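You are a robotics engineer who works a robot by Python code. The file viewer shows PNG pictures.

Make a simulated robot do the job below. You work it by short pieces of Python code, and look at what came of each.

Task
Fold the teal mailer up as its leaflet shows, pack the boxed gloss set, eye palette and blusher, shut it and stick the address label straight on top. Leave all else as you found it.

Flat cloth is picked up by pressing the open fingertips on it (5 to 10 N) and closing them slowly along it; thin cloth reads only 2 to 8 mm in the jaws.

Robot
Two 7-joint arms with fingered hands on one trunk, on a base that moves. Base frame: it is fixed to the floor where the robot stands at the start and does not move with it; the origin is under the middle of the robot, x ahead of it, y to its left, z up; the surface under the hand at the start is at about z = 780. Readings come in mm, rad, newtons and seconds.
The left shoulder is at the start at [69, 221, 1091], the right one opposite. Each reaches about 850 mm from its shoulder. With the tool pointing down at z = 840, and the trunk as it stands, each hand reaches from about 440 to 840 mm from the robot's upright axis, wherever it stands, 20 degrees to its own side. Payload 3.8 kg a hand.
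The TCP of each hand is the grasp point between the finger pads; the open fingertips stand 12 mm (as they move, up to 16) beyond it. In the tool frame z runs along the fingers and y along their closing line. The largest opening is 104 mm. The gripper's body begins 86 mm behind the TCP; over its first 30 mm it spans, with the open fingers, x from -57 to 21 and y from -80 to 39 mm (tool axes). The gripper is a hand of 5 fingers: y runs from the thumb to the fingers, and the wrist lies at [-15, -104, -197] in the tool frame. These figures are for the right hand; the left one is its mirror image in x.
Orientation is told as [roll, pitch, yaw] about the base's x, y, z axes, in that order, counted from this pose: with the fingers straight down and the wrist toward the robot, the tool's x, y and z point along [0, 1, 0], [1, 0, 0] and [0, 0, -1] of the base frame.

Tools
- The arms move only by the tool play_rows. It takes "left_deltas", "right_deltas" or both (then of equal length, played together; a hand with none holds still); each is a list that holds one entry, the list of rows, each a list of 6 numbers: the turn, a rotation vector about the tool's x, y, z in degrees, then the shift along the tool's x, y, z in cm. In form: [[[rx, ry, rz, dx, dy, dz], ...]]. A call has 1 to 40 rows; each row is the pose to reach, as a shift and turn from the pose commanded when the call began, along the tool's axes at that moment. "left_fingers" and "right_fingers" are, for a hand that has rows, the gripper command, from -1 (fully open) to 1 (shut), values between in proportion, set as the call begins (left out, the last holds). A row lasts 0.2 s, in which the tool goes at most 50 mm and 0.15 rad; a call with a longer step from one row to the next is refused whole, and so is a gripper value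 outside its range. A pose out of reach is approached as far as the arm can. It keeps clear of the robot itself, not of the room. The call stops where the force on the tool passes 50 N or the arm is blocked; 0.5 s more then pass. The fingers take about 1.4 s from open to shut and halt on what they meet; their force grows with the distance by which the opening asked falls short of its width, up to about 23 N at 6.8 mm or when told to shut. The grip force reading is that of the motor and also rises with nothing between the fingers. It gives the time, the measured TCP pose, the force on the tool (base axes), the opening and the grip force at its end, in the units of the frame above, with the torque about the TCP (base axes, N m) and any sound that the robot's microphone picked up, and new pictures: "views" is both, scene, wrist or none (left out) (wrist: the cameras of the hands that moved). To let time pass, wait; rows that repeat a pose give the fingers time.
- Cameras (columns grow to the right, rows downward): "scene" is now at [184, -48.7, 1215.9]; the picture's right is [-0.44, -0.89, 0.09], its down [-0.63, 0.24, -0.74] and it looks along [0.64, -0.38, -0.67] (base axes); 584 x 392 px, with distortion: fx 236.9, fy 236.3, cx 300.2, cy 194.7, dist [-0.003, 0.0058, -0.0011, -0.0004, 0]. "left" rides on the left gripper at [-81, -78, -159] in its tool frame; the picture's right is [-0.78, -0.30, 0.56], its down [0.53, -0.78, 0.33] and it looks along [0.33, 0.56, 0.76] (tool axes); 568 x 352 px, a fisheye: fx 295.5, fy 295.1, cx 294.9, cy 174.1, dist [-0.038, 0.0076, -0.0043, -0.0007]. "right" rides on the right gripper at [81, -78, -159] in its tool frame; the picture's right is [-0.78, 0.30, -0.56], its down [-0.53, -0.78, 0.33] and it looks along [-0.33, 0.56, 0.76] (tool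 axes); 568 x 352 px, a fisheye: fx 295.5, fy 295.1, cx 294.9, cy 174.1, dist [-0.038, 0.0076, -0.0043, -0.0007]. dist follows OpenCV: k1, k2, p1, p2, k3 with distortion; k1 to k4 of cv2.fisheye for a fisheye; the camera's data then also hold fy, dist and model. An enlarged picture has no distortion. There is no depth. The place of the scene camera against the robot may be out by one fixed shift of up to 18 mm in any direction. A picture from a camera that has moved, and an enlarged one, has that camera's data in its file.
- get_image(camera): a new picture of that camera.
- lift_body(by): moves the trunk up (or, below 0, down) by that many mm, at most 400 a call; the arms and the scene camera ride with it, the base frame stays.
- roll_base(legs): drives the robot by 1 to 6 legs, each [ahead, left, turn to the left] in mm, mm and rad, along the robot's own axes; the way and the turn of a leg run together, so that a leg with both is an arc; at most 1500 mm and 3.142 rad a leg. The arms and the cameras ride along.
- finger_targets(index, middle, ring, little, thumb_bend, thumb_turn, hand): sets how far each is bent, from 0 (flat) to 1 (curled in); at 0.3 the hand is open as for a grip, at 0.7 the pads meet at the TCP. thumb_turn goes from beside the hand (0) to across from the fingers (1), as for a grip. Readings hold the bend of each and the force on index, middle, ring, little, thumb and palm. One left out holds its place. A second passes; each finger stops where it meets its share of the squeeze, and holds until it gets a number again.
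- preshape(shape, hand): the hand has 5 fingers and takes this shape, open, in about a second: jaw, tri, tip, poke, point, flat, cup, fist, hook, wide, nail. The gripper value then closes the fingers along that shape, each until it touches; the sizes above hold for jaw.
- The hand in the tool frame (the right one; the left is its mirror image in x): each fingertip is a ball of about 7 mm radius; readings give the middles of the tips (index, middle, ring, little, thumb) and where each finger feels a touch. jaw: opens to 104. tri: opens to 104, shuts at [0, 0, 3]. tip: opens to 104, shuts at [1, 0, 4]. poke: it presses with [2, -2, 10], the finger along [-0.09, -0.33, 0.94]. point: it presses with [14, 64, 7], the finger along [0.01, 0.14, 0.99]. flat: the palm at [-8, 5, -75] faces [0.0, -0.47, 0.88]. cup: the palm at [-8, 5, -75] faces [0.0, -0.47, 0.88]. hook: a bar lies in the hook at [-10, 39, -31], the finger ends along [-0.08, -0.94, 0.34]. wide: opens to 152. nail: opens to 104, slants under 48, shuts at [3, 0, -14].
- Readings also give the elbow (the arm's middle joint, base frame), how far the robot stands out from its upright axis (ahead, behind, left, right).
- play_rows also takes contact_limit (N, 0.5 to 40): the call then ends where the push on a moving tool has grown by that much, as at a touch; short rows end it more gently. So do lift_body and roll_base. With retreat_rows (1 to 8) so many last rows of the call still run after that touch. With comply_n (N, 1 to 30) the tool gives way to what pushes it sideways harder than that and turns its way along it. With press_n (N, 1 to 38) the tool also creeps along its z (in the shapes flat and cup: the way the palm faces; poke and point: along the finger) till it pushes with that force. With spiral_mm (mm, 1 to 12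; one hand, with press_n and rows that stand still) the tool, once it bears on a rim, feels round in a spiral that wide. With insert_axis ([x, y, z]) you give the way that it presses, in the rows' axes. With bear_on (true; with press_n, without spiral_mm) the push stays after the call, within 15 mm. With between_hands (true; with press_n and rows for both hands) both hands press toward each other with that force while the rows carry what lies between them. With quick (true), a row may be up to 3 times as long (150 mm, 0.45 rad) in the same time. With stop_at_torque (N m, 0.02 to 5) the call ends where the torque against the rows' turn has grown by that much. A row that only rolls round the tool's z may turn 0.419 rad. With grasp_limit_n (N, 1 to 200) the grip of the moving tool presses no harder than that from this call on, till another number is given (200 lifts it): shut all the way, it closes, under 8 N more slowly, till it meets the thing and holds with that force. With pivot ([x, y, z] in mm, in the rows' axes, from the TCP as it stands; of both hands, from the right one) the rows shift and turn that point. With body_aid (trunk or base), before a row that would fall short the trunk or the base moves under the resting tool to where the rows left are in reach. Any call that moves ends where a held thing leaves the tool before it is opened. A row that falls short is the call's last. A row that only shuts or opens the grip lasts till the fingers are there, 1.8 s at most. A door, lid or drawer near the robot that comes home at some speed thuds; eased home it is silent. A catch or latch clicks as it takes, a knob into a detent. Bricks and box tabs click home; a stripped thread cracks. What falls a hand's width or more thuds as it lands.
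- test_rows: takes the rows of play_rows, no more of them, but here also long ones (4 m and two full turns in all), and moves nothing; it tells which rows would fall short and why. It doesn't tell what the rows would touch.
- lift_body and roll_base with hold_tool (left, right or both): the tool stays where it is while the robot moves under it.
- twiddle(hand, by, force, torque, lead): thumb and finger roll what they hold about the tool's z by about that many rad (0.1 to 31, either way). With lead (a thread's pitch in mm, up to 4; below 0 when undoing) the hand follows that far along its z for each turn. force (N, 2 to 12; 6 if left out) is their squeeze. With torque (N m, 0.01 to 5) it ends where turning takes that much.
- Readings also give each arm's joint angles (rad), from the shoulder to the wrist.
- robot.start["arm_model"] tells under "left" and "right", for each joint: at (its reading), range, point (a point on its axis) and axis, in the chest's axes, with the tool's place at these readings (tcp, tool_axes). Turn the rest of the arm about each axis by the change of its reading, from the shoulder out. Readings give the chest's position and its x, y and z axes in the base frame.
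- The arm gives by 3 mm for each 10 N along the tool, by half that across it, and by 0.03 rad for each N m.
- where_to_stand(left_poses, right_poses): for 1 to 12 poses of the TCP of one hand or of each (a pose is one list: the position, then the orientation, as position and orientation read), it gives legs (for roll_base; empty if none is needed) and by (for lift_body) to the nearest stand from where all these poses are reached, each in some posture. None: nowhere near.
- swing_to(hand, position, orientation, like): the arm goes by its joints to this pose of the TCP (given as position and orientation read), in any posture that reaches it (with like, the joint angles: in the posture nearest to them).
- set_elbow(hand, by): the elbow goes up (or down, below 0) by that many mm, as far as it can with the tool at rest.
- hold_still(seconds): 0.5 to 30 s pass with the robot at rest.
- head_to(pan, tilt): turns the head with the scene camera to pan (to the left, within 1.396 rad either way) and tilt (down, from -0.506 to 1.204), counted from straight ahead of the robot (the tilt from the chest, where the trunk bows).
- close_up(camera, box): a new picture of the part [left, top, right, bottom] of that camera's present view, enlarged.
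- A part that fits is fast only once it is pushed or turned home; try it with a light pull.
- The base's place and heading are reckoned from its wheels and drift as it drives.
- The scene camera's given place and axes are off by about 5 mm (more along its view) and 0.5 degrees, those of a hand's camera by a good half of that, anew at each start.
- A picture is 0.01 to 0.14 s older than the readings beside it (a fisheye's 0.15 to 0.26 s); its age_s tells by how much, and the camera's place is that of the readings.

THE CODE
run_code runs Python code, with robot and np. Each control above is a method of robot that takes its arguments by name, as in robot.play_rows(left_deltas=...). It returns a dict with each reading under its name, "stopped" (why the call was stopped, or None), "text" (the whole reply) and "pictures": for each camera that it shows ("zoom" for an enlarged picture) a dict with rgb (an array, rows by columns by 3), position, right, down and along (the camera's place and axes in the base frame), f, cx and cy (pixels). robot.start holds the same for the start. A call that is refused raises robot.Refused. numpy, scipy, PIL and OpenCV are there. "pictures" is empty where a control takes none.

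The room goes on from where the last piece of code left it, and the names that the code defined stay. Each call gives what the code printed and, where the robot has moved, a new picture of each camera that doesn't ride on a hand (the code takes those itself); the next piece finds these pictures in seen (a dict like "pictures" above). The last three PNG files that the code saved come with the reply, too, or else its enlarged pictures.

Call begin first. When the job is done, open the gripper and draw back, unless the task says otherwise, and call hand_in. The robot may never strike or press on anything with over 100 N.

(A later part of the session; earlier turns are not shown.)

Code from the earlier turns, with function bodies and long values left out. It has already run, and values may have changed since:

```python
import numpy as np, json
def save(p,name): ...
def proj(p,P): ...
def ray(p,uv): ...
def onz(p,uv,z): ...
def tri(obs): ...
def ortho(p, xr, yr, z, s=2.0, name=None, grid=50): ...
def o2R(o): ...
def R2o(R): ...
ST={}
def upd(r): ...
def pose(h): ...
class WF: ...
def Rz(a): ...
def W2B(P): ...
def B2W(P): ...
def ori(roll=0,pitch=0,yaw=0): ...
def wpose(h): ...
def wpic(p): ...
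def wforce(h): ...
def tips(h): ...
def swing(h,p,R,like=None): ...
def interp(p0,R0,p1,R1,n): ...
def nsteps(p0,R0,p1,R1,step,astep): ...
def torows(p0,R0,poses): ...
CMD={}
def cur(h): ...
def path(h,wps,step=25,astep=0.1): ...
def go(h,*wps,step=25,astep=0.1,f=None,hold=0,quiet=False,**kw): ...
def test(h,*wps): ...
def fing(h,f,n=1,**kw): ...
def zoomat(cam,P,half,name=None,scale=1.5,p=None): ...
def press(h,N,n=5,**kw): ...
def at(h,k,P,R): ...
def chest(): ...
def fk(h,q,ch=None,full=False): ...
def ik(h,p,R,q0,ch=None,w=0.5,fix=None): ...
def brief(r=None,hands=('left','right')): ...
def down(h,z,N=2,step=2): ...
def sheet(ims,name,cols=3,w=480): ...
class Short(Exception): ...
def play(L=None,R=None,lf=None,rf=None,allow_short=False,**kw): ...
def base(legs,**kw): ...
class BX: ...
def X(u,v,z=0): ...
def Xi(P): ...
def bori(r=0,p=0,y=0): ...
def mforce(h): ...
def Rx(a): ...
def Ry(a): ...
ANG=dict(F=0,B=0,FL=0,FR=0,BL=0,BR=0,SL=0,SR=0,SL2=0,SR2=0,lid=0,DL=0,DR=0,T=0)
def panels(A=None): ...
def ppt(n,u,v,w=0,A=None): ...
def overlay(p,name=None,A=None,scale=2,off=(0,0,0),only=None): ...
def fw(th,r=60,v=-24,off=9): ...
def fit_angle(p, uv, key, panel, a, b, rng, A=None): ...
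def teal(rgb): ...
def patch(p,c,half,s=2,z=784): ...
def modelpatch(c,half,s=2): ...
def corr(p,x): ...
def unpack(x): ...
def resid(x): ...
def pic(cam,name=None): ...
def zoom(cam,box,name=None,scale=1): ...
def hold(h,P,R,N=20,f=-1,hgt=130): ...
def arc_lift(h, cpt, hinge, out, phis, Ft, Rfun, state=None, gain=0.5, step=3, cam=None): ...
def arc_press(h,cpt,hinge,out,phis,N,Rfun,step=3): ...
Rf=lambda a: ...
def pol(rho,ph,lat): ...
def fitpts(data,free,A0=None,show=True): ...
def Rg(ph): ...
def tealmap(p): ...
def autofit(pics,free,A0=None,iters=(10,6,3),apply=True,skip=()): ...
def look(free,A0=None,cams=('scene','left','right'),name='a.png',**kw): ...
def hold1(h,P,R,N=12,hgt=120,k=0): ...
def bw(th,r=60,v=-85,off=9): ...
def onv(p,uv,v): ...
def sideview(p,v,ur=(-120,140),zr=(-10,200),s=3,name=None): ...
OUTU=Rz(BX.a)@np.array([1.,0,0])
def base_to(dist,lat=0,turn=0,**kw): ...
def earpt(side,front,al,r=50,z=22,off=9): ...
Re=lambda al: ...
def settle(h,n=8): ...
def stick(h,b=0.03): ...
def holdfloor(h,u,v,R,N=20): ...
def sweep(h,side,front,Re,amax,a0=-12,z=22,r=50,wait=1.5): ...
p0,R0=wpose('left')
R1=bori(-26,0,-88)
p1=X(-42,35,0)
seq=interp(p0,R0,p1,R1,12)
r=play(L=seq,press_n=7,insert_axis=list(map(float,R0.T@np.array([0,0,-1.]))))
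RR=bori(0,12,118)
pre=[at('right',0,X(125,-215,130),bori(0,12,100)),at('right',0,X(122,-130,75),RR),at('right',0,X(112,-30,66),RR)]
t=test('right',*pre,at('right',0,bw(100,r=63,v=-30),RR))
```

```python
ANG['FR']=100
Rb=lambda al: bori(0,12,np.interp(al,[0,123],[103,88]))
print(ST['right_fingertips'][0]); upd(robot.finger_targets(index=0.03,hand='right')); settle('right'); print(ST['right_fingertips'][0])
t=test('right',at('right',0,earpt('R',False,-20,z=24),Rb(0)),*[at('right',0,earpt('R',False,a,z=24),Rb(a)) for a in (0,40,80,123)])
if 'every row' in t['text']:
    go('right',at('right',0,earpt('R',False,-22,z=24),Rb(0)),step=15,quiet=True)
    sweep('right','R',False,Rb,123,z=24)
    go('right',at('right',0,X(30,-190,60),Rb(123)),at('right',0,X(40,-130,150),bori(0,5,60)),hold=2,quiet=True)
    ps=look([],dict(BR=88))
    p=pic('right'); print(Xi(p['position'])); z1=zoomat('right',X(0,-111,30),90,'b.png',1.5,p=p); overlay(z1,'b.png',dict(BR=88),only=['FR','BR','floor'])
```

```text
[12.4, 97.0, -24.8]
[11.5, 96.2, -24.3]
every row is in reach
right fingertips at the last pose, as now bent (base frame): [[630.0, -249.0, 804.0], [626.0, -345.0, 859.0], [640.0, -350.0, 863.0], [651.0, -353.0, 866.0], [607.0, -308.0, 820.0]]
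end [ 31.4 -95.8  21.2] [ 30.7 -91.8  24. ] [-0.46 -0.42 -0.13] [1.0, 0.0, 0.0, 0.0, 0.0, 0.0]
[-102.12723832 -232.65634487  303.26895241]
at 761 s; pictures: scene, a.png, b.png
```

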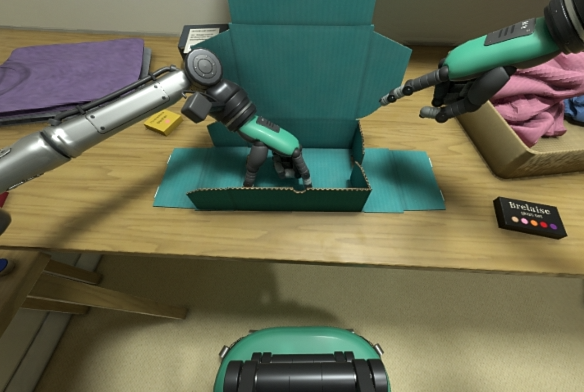

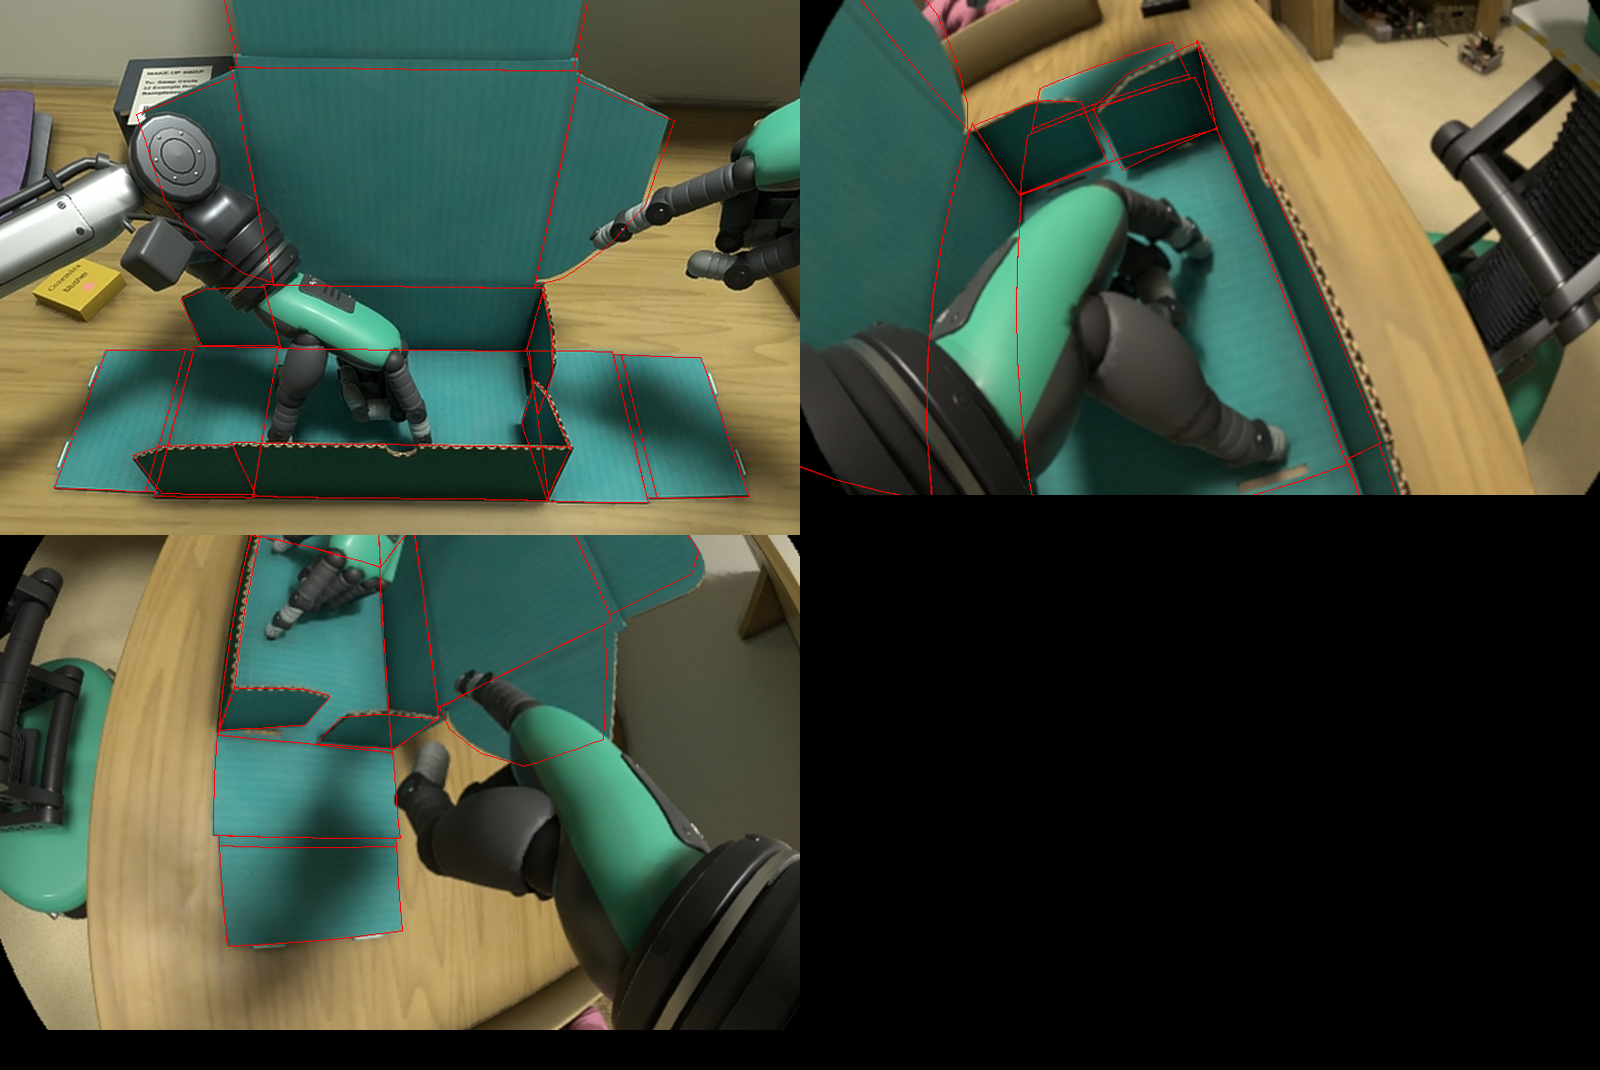

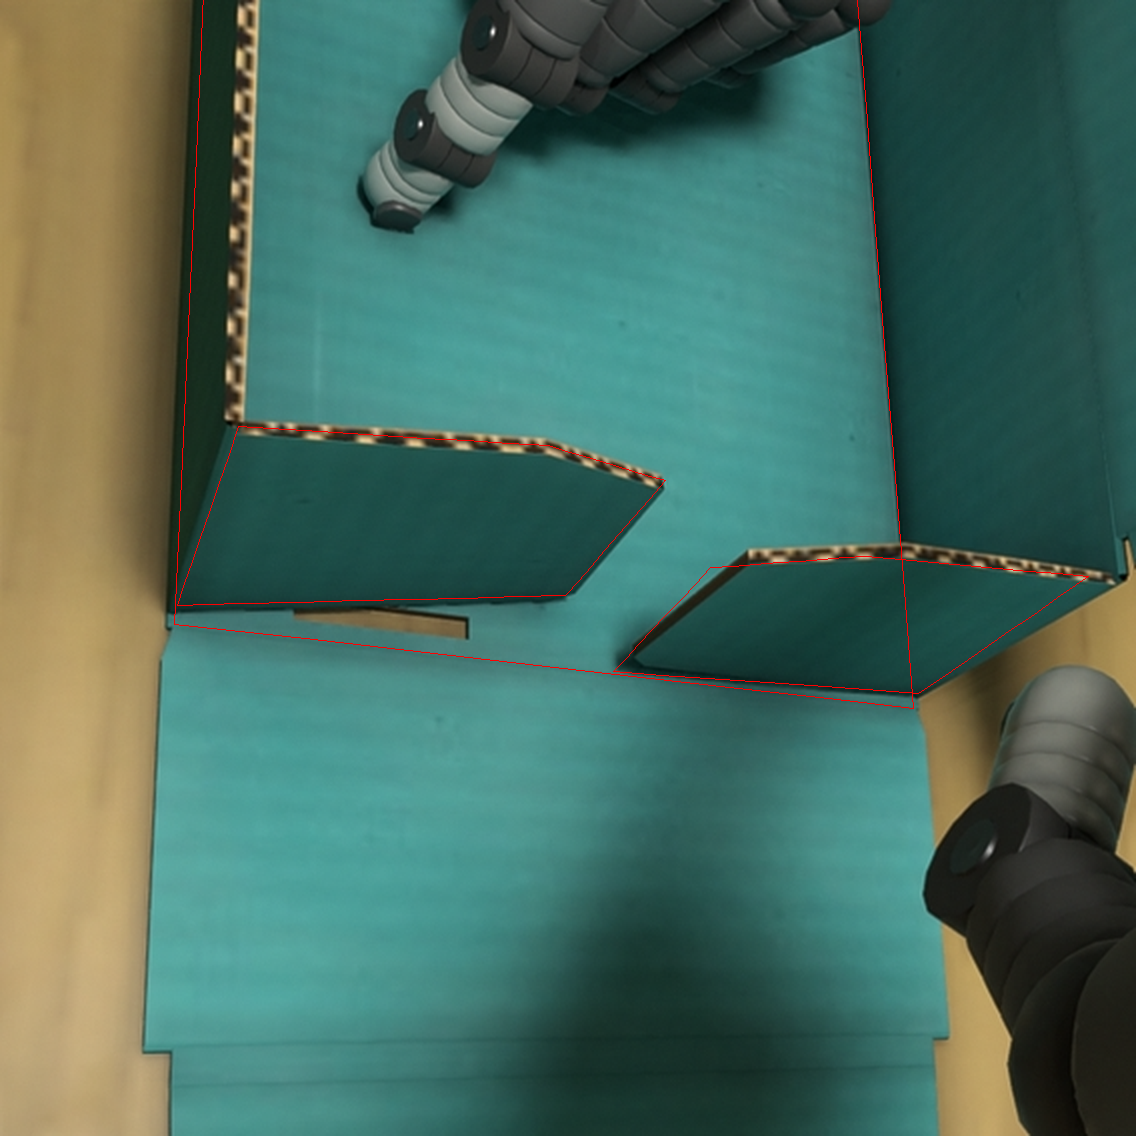

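```python
ANG['BR']=88
go('right',(X(-40,-260,170),bori(0,5,60)),quiet=True)
def unhold(h,s):
    CMD.pop(h,None); p,R=wpose(h); go(h,p+[0,0,14],step=5,quiet=True); q=Xi(p)
    go(h,(X(-25,q[1],115),bori(0,0,-88*s)),(X(-40,q[1]+s*200,170),bori(0,0,-70*s)),step=15,quiet=True)
unhold('left',1)
upd(robot.preshape(shape='tip',hand='right')); stick('left')
ps=look(['u','v','a','B','lid'],name='b.png')
def holdfloor(h,u,v,N=20,f=-1):
    s=1 if h=='left' else -1; R=bori(0,0,-88*s)
    go(h,(X(-30,v+s*150,150),R),(X(u,v,110),R),f=f,quiet=True)
    go(h,(X(u,v,22),R),step=12,hold=2,quiet=True)
    p=cur(h)[0].copy(); p[2]-=22; go(h,p,step=2,contact_limit=2.5,quiet=True)
    press(h,N,bear_on=True); print(np.round(Xi(tips(h)[[0,4]]),1))
holdfloor('right',-15,-15)
Rb=lambda al: bori(0,12,-np.interp(al,[0,123],[103,88]))
t=test('left',at('left',0,X(110,230,110),Rb(0)),at('left',0,earpt('L',False,-22,z=24),Rb(0)),*[at('left',0,earpt('L',False,a,z=24),Rb(a)) for a in (0,40,80,123)])
ps=look(['u','v','a','B','lid'])
```

```text
stick [-10.9, 93.6, -21.2]
fit {'u': '-55.9(0.3)', 'v': '75.9(0.3)', 'a': '1.5(0.1)', 'B': '87.5(0.8)', 'lid': '-8.9(1.1)'} n 198 med 0.53
t=784 stop=stopped in row 8 (right hand): the force on the tool changed by as much as was asked; the commanded pose now l
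 right p=[-71.   61.  792.7] o=[-0.1  0.2 89.6] F=[ 1.1 -0.2  1.5] open=102.0 ff=[1.4, 0.1, 0.0, 0.1, 0.5, 0.1]
t=786 stop=
 right p=[-69.1  61.4 789.1] o=[-0.5  0.1 89.6] F=[ 0.2 -4.8 21.1] open=97.2 ff=[9.7, 0.1, 0.0, 0.0, 11.1, 0.0]
[[-11.8  44.5   6.1]
 [-15.1 -75.2   7. ]]
every row is in reach
left fingertips at the last pose, as now bent (base frame): [[670.0, -67.0, 805.0], [707.0, 17.0, 862.0], [723.0, 17.0, 866.0], [735.0, 14.0, 870.0], [675.0, -7.0, 823.0]]
fit {'u': '-55.4(0.3)', 'v': '76.6(0.4)', 'a': '1.5(0.1)', 'B': '88.2(0.7)', 'lid': '-10.6(1.0)'} n 161 med 0.50
at 787 s; pictures: scene, b.png, a.png
```

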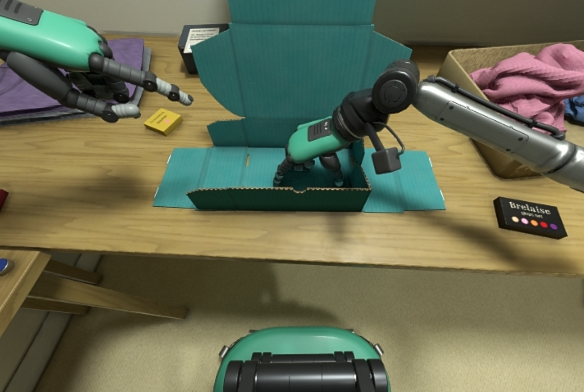

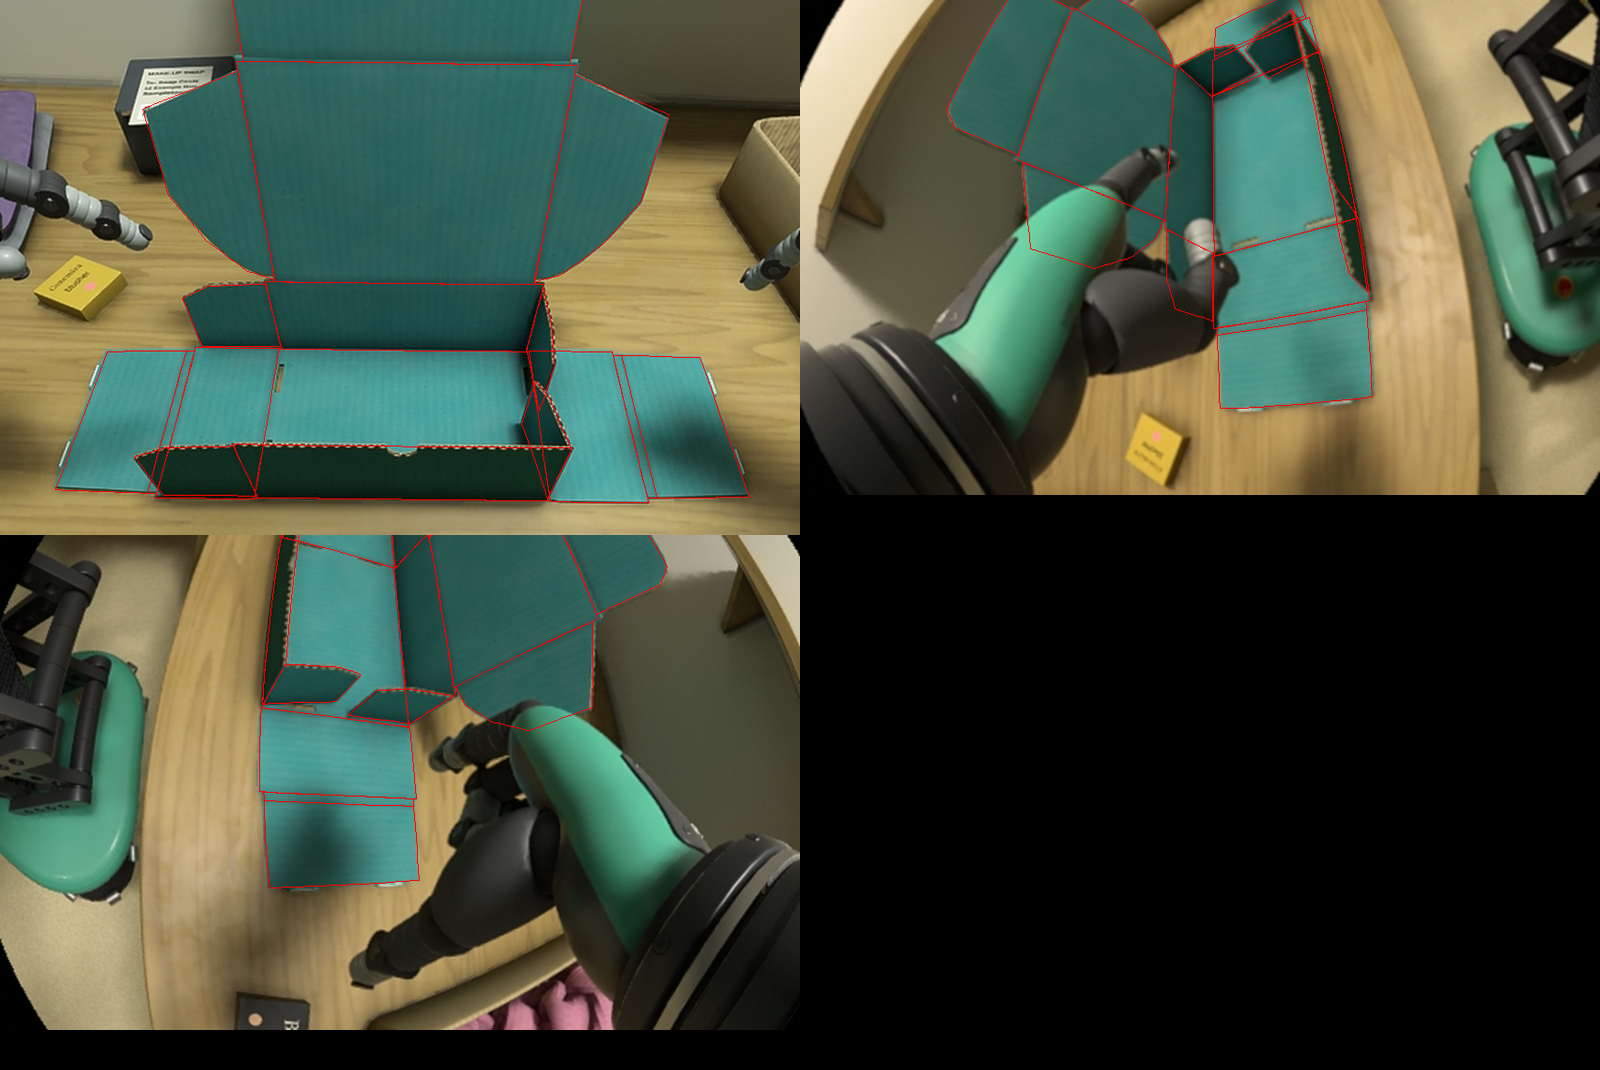

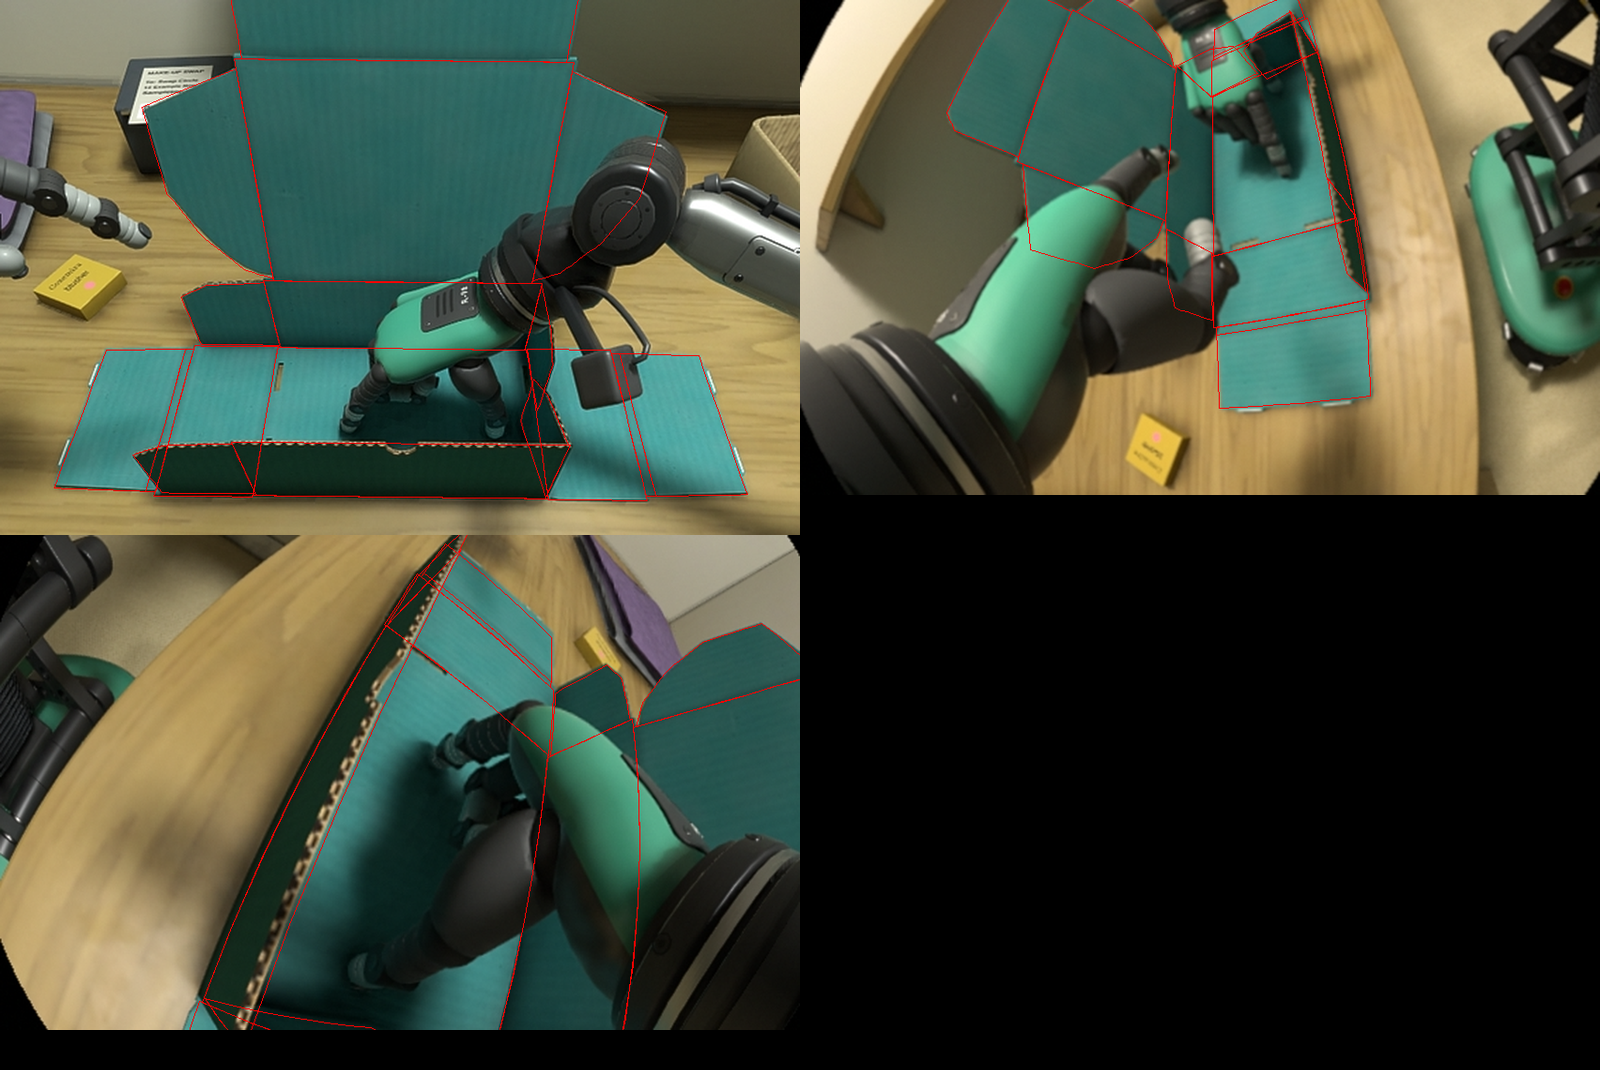

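```python
go('left',at('left',0,X(40,240,130),Rb(0)),at('left',0,X(110,230,100),Rb(0)),at('left',0,earpt('L',False,-22,z=24),Rb(0)),step=20,quiet=True)
sweep('left','L',False,Rb,124,z=24)
go('left',at('left',0,X(30,200,60),Rb(123)),at('left',0,X(20,210,140),bori(0,10,-70)),quiet=True)
base_to(580,0,hold_tool='right')
press('right',20,bear_on=True)
ps=look(['u','v','a'],dict(BL=88),name=None)
Re=lambda al: bori(0,15,-np.interp(al,[0,122],[42,72]))
t=test('left',at('left',0,earpt('L',True,-25,z=130),Re(0)),at('left',0,earpt('L',True,-15,z=22),Re(0)),*[at('left',0,earpt('L',True,a),Re(a)) for a in (0,40,80,123)])
if 'every row' in t['text']:
    go('left',at('left',0,earpt('L',True,-25,z=130),Re(0)),at('left',0,earpt('L',True,-15,z=22),Re(0)),step=20,quiet=True)
    sweep('left','L',True,Re,124)
    go('left',at('left',0,X(-10,165,50),Re(122)),at('left',0,X(10,150,150),bori(0,5,-60)),hold=2,quiet=True)
ANG.update(BL=88,FL=88)
ps=look([])
p=pic('left'); z1=zoomat('left',X(0,111,30),90,p=p); overlay(z1,'b.png',only=['FL','BL','floor'])
```

```text
end [ 35.2 100.   22. ] [31. 91. 24.] [-0.99  0.58 -0.08] [0.8, 0.0, 0.0, 0.0, 0.0, 0.0]
t=812 stop=
 left p=[-163.3  382.6  916.1] o=[  0.2   9.9 -70. ] F=[0.  0.  0.3] open=47.7 ff=[0.0, 0.0, 0.1, 0.0, 0.1, 0.0]
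 right p=[-71.9  61.1 790.2] o=[-0.1 -0.6 89.4] F=[ 3.   1.1 19.2] open=88.0 ff=[9.7, 0.0, 0.0, 0.1, 9.0, 0.0]
base [-639.   62.    0.] 0.97 [630.0, 380.0, 566.0, 408.0]
t=814 stop=
 right p=[-72.4  61.2 790.2] o=[-0.1 -0.5 89.6] F=[ 2.1  0.1 20.4] open=86.5 ff=[10.7, 0.0, 0.0, 0.1, 9.9, 0.0]
fit {'u': '-55.8(0.4)', 'v': '75.7(0.4)', 'a': '1.2(0.1)'} n 123 med 0.37
every row is in reach
left fingertips at the last pose, as now bent (base frame): [[610.0, -56.0, 803.0], [623.0, 32.0, 864.0], [639.0, 36.0, 869.0], [651.0, 36.0, 873.0], [598.0, 2.0, 824.0]]
end [-28.5  88.   24.4] [-31.  91.  22.] [0.66 0.52 0.16] [0.8, 0.1, 0.0, 0.0, 0.1, 0.0]
at 837 s; pictures: scene, a.png, b.png
```

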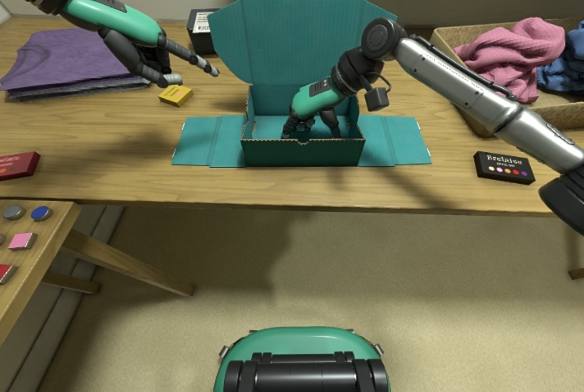

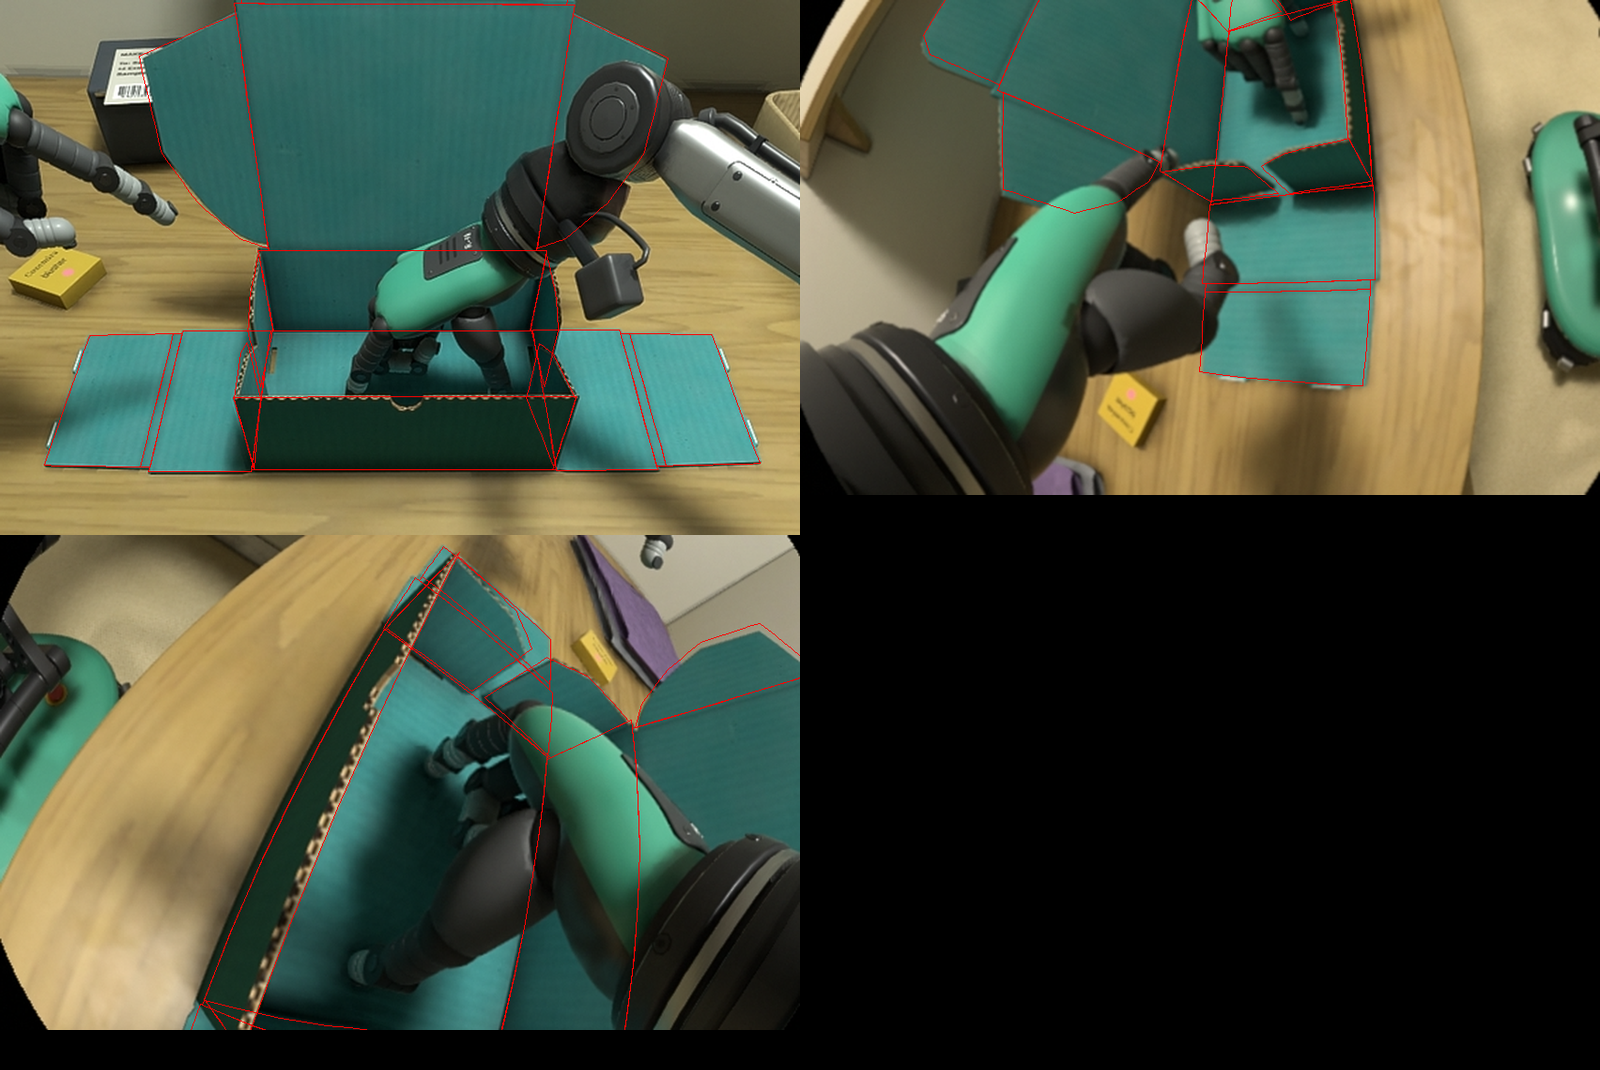

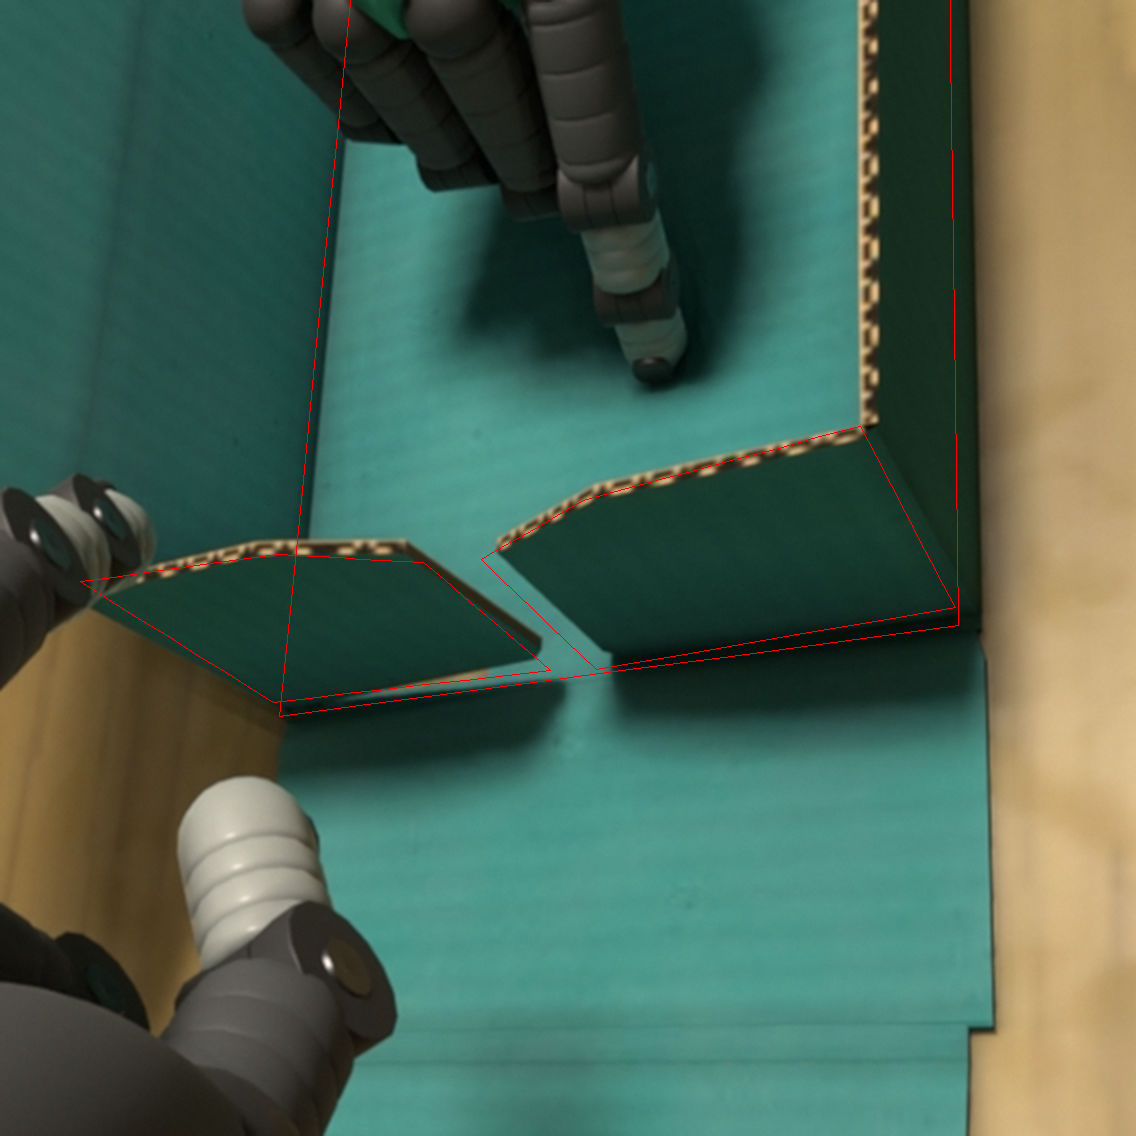

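```python
ANG.update(BL=90,FL=89)
go('left',(X(-10,300,150),bori(0,0,-80)),quiet=True)
CMD.pop('right',None); go('right',wpose('right')[0]+[0,0,12],step=5,quiet=True)
RH=bori(0,0,20)
go('right',(X(-10,-20,105),bori(0,0,80)),(X(-8,-35,108),RH),f=-0.35,quiet=True)
go('right',(X(-5,-40,24),RH),step=12,hold=3,quiet=True)
p=cur('right')[0].copy(); p[2]-=24; go('right',p,step=2,contact_limit=2.5,quiet=True)
press('right',22,bear_on=True); print(np.round(Xi(tips('right')[[0,4]]),1))
def thumbnail(h):
    upd(robot.preshape(shape='nail',hand=h)); settle(h); fing(h,0.3,4); settle(h)
    upd(robot.finger_targets(index=0.93,hand=h)); settle(h); print(ST[h+'_fingertips'])
thumbnail('left')
ps=look(['u','v','a'])
def seat(h,s,u=0):
    R=bori(0,0,-88*s); out=Rz(BX.a)@np.array([0,s,0.])
    go(h,at(h,4,X(u,288*s,70),R),quiet=True); go(h,at(h,4,X(u,288*s,15),R),step=12,hold=3,quiet=True)
    down(h,760); p0,R0=cur(h); p0=p0.copy()
    for d in [4,7,9,11,13,15,17,19,21]:
        go(h,(p0-out*d,R0),step=2,hold=3,quiet=True); F=mforce(h)
        print(d,np.round(Xi(tips(h)[4]),1),F)
        if F@out>3.5: break
    return R
RS=seat('left',1)
```

```text
t=849 stop=stopped in row 8 (right hand): the force on the tool changed by as much as was asked; the commanded pose now l
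 right p=[-59.   36.5 795.4] o=[-0.3  0.3 21.3] F=[ 0.1 -0.1  1.1] open=70.2 ff=[1.5, 0.1, 0.0, 0.0, 0.0, 0.0]
t=851 stop=
 right p=[-59.3  37.8 794.2] o=[-0.1 -0.3 21.3] F=[-0.7 -1.7 22.4] open=68.1 ff=[8.9, 0.0, 0.0, 0.1, 13.6, 0.0]
[[ 34.4 -23.3   9.4]
 [-45.5 -53.4   9.9]]
[[-4.0, -13.6, -45.0], [9.1, -3.1, -47.6], [25.3, -6.8, -55.0], [36.1, -7.9, -61.6], [-2.2, -25.9, -14.8]]
fit {'u': '-56.4(0.3)', 'v': '75.6(0.4)', 'a': '1.3(0.1)'} n 163 med 0.56
t=865 stop=stopped in row 7 (left hand): the force on the tool changed by as much as was asked; the commanded pose now li
 left p=[-60.5 336.6 772.4] o=[  0.1  -0.1 -86.9] F=[ 0.1 -0.4  0.8] open=16.9 ff=[0.0, 0.0, 0.0, 0.0, 0.5, 0.0]
4 [ -2.  284.2   6.3] [0.33 0.13 0.49]
7 [  0.4 280.1   6.6] [ 0.27 -0.01  0.17]
9 [ -0.4 280.1   7.5] [0.23 0.08 0.48]
11 [ -0.5 276.    6. ] [0.46 0.57 2.08]
13 [-2.000e-01  2.764e+02  6.900e+00] [-0.32  2.28  1.13]
15 [  0.4 276.7   7.6] [0.48 4.5  2.73]
at 872 s; pictures: scene, a.png
```

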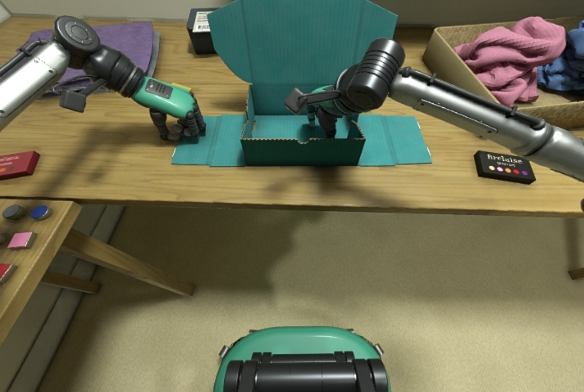

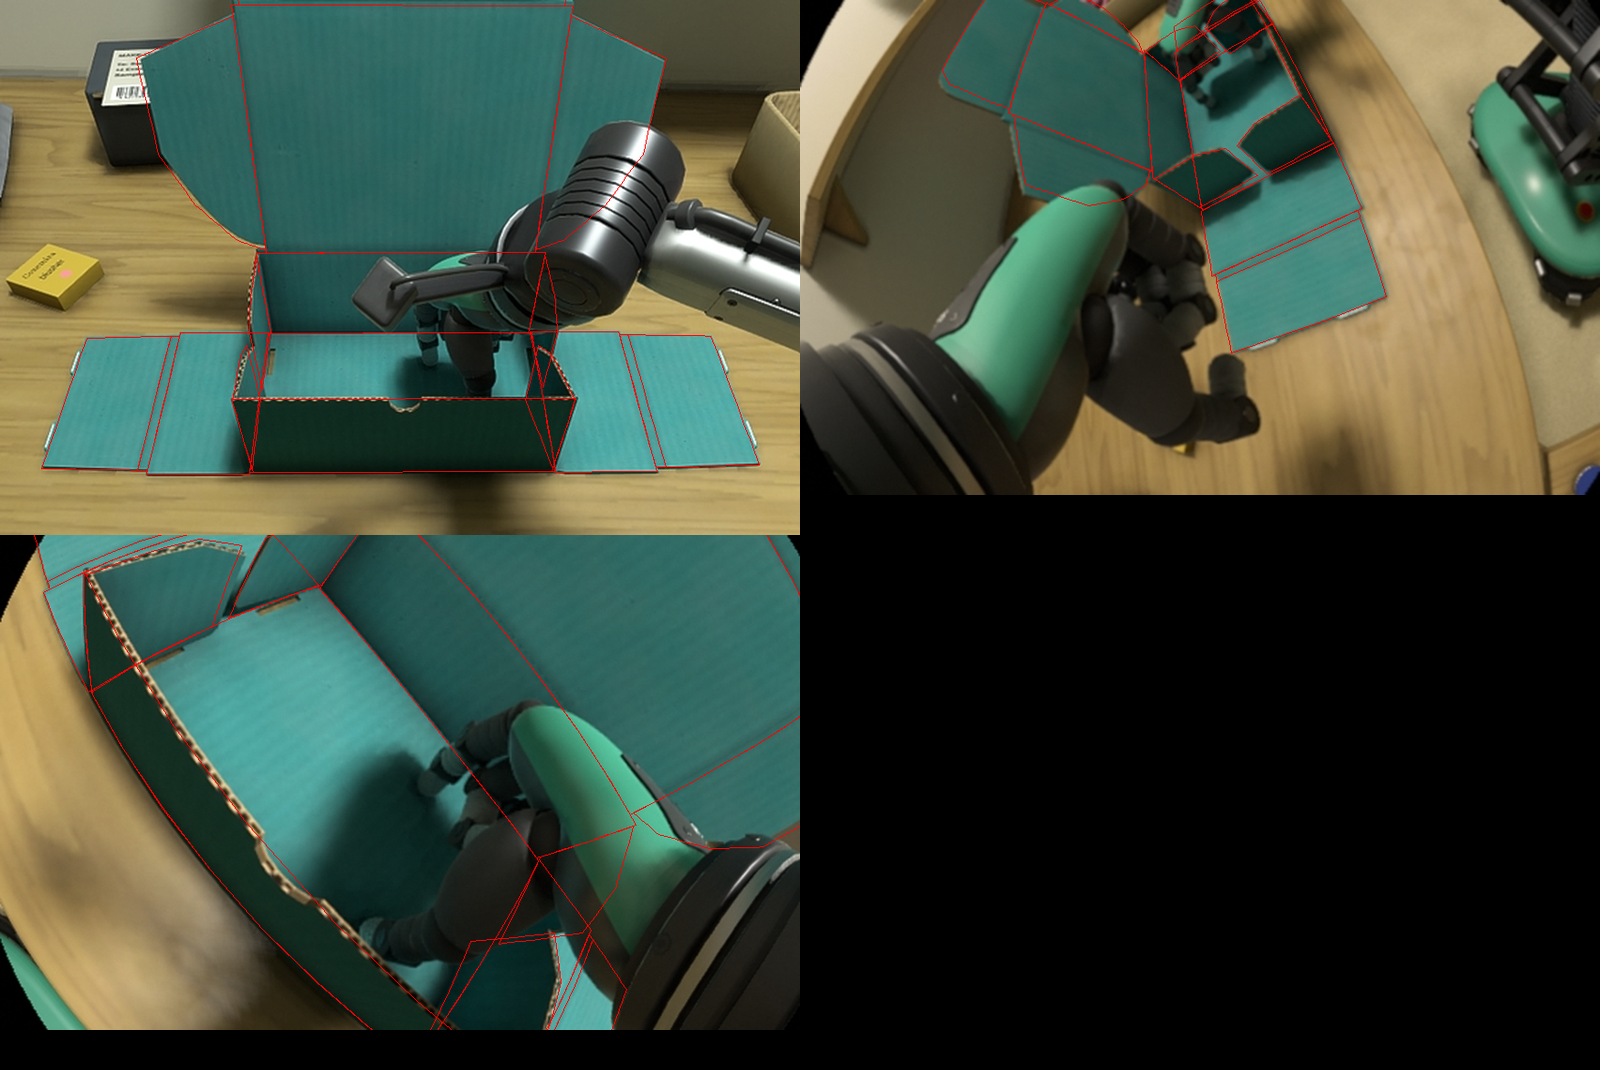

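```python
OUTV=Rz(BX.a)@np.array([0,1.,0])
cpt=np.array(ST['left_fingertips'][4])+[0,5.2,6.3]; print(cpt)
ok=arc_press('left',cpt,X(0,114,2.8),OUTV,[2.5,6,11,17],5.5,lambda a:RS,step=2.5)
ps=look([],dict(SL=12,SL2=12))
```

```text
[ -2.2 -22.   -9.2]
2.5 rho 156.4 phi 2.0 lat -0.0 Fr 4.7 Ft 0.2 [0.0, 0.0, 0.1, 0.0, 4.5, 0.1] [[0.3, -22.1, -6.8]]
6 rho 156.6 phi 5.8 lat -0.0 Fr 5.3 Ft 0.4 [0.1, 0.1, 0.0, 0.0, 5.0, 0.0] [[1.7, -23.2, -6.5]]
11 rho 156.6 phi 11.7 lat -0.4 Fr 4.7 Ft 0.6 [0.1, 0.1, 0.0, 0.1, 4.8, 0.0] [[3.0, -23.3, -5.8]]
17 rho 154.2 phi 16.7 lat -0.3 Fr 4.2 Ft 0.0 [0.0, 0.1, 0.0, 0.0, 4.7, 0.0] [[2.2, -22.4, -5.6]]
at 878 s; pictures: scene, a.png
```

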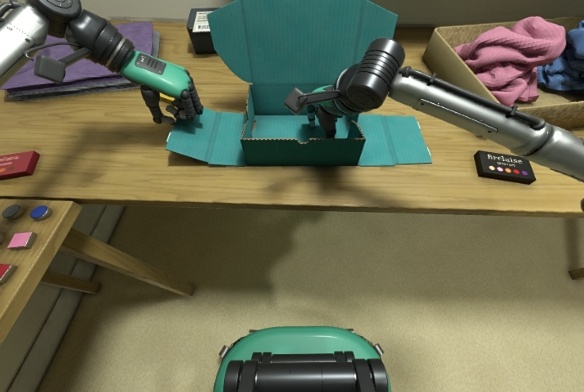

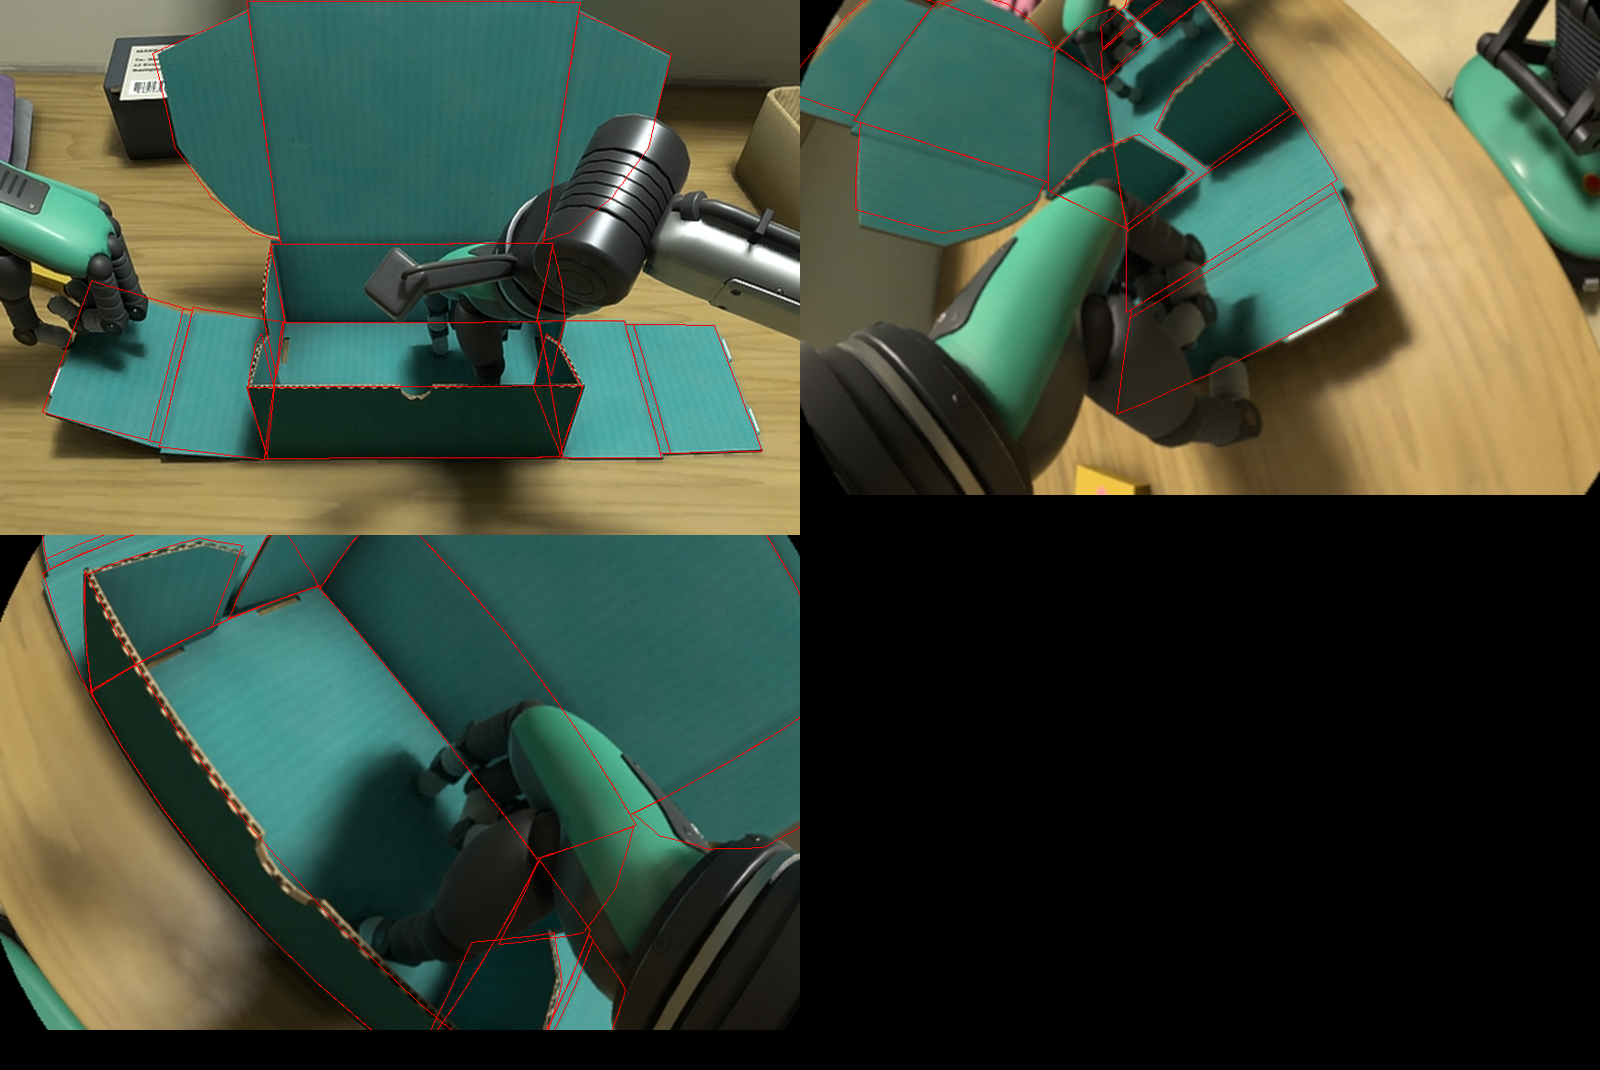

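```python
ok=arc_press('left',cpt,X(0,114,2.8),OUTV,[23,30],3.0,lambda a:RS,step=3)
ok=ok and arc_press('left',cpt,X(0,114,2.8),OUTV,[38,46],2.2,lambda a:RS,step=3)
ps=look(['SL','SL2'],dict(SL=30,SL2=32),apply=False,cams=('scene','right'))
```

```text
23 rho 149.2 phi 23.7 lat 0.7 Fr -0.1 Ft 0.0 [0.0, 0.0, 0.0, 0.0, 0.1, 0.0] [[2.2, -22.4, -5.6]]
lost None
fit {'SL': '0.7(1.1)', 'SL2': '73.1(2.4)'} n 69 med 0.30
at 880 s; pictures: scene, a.png
```

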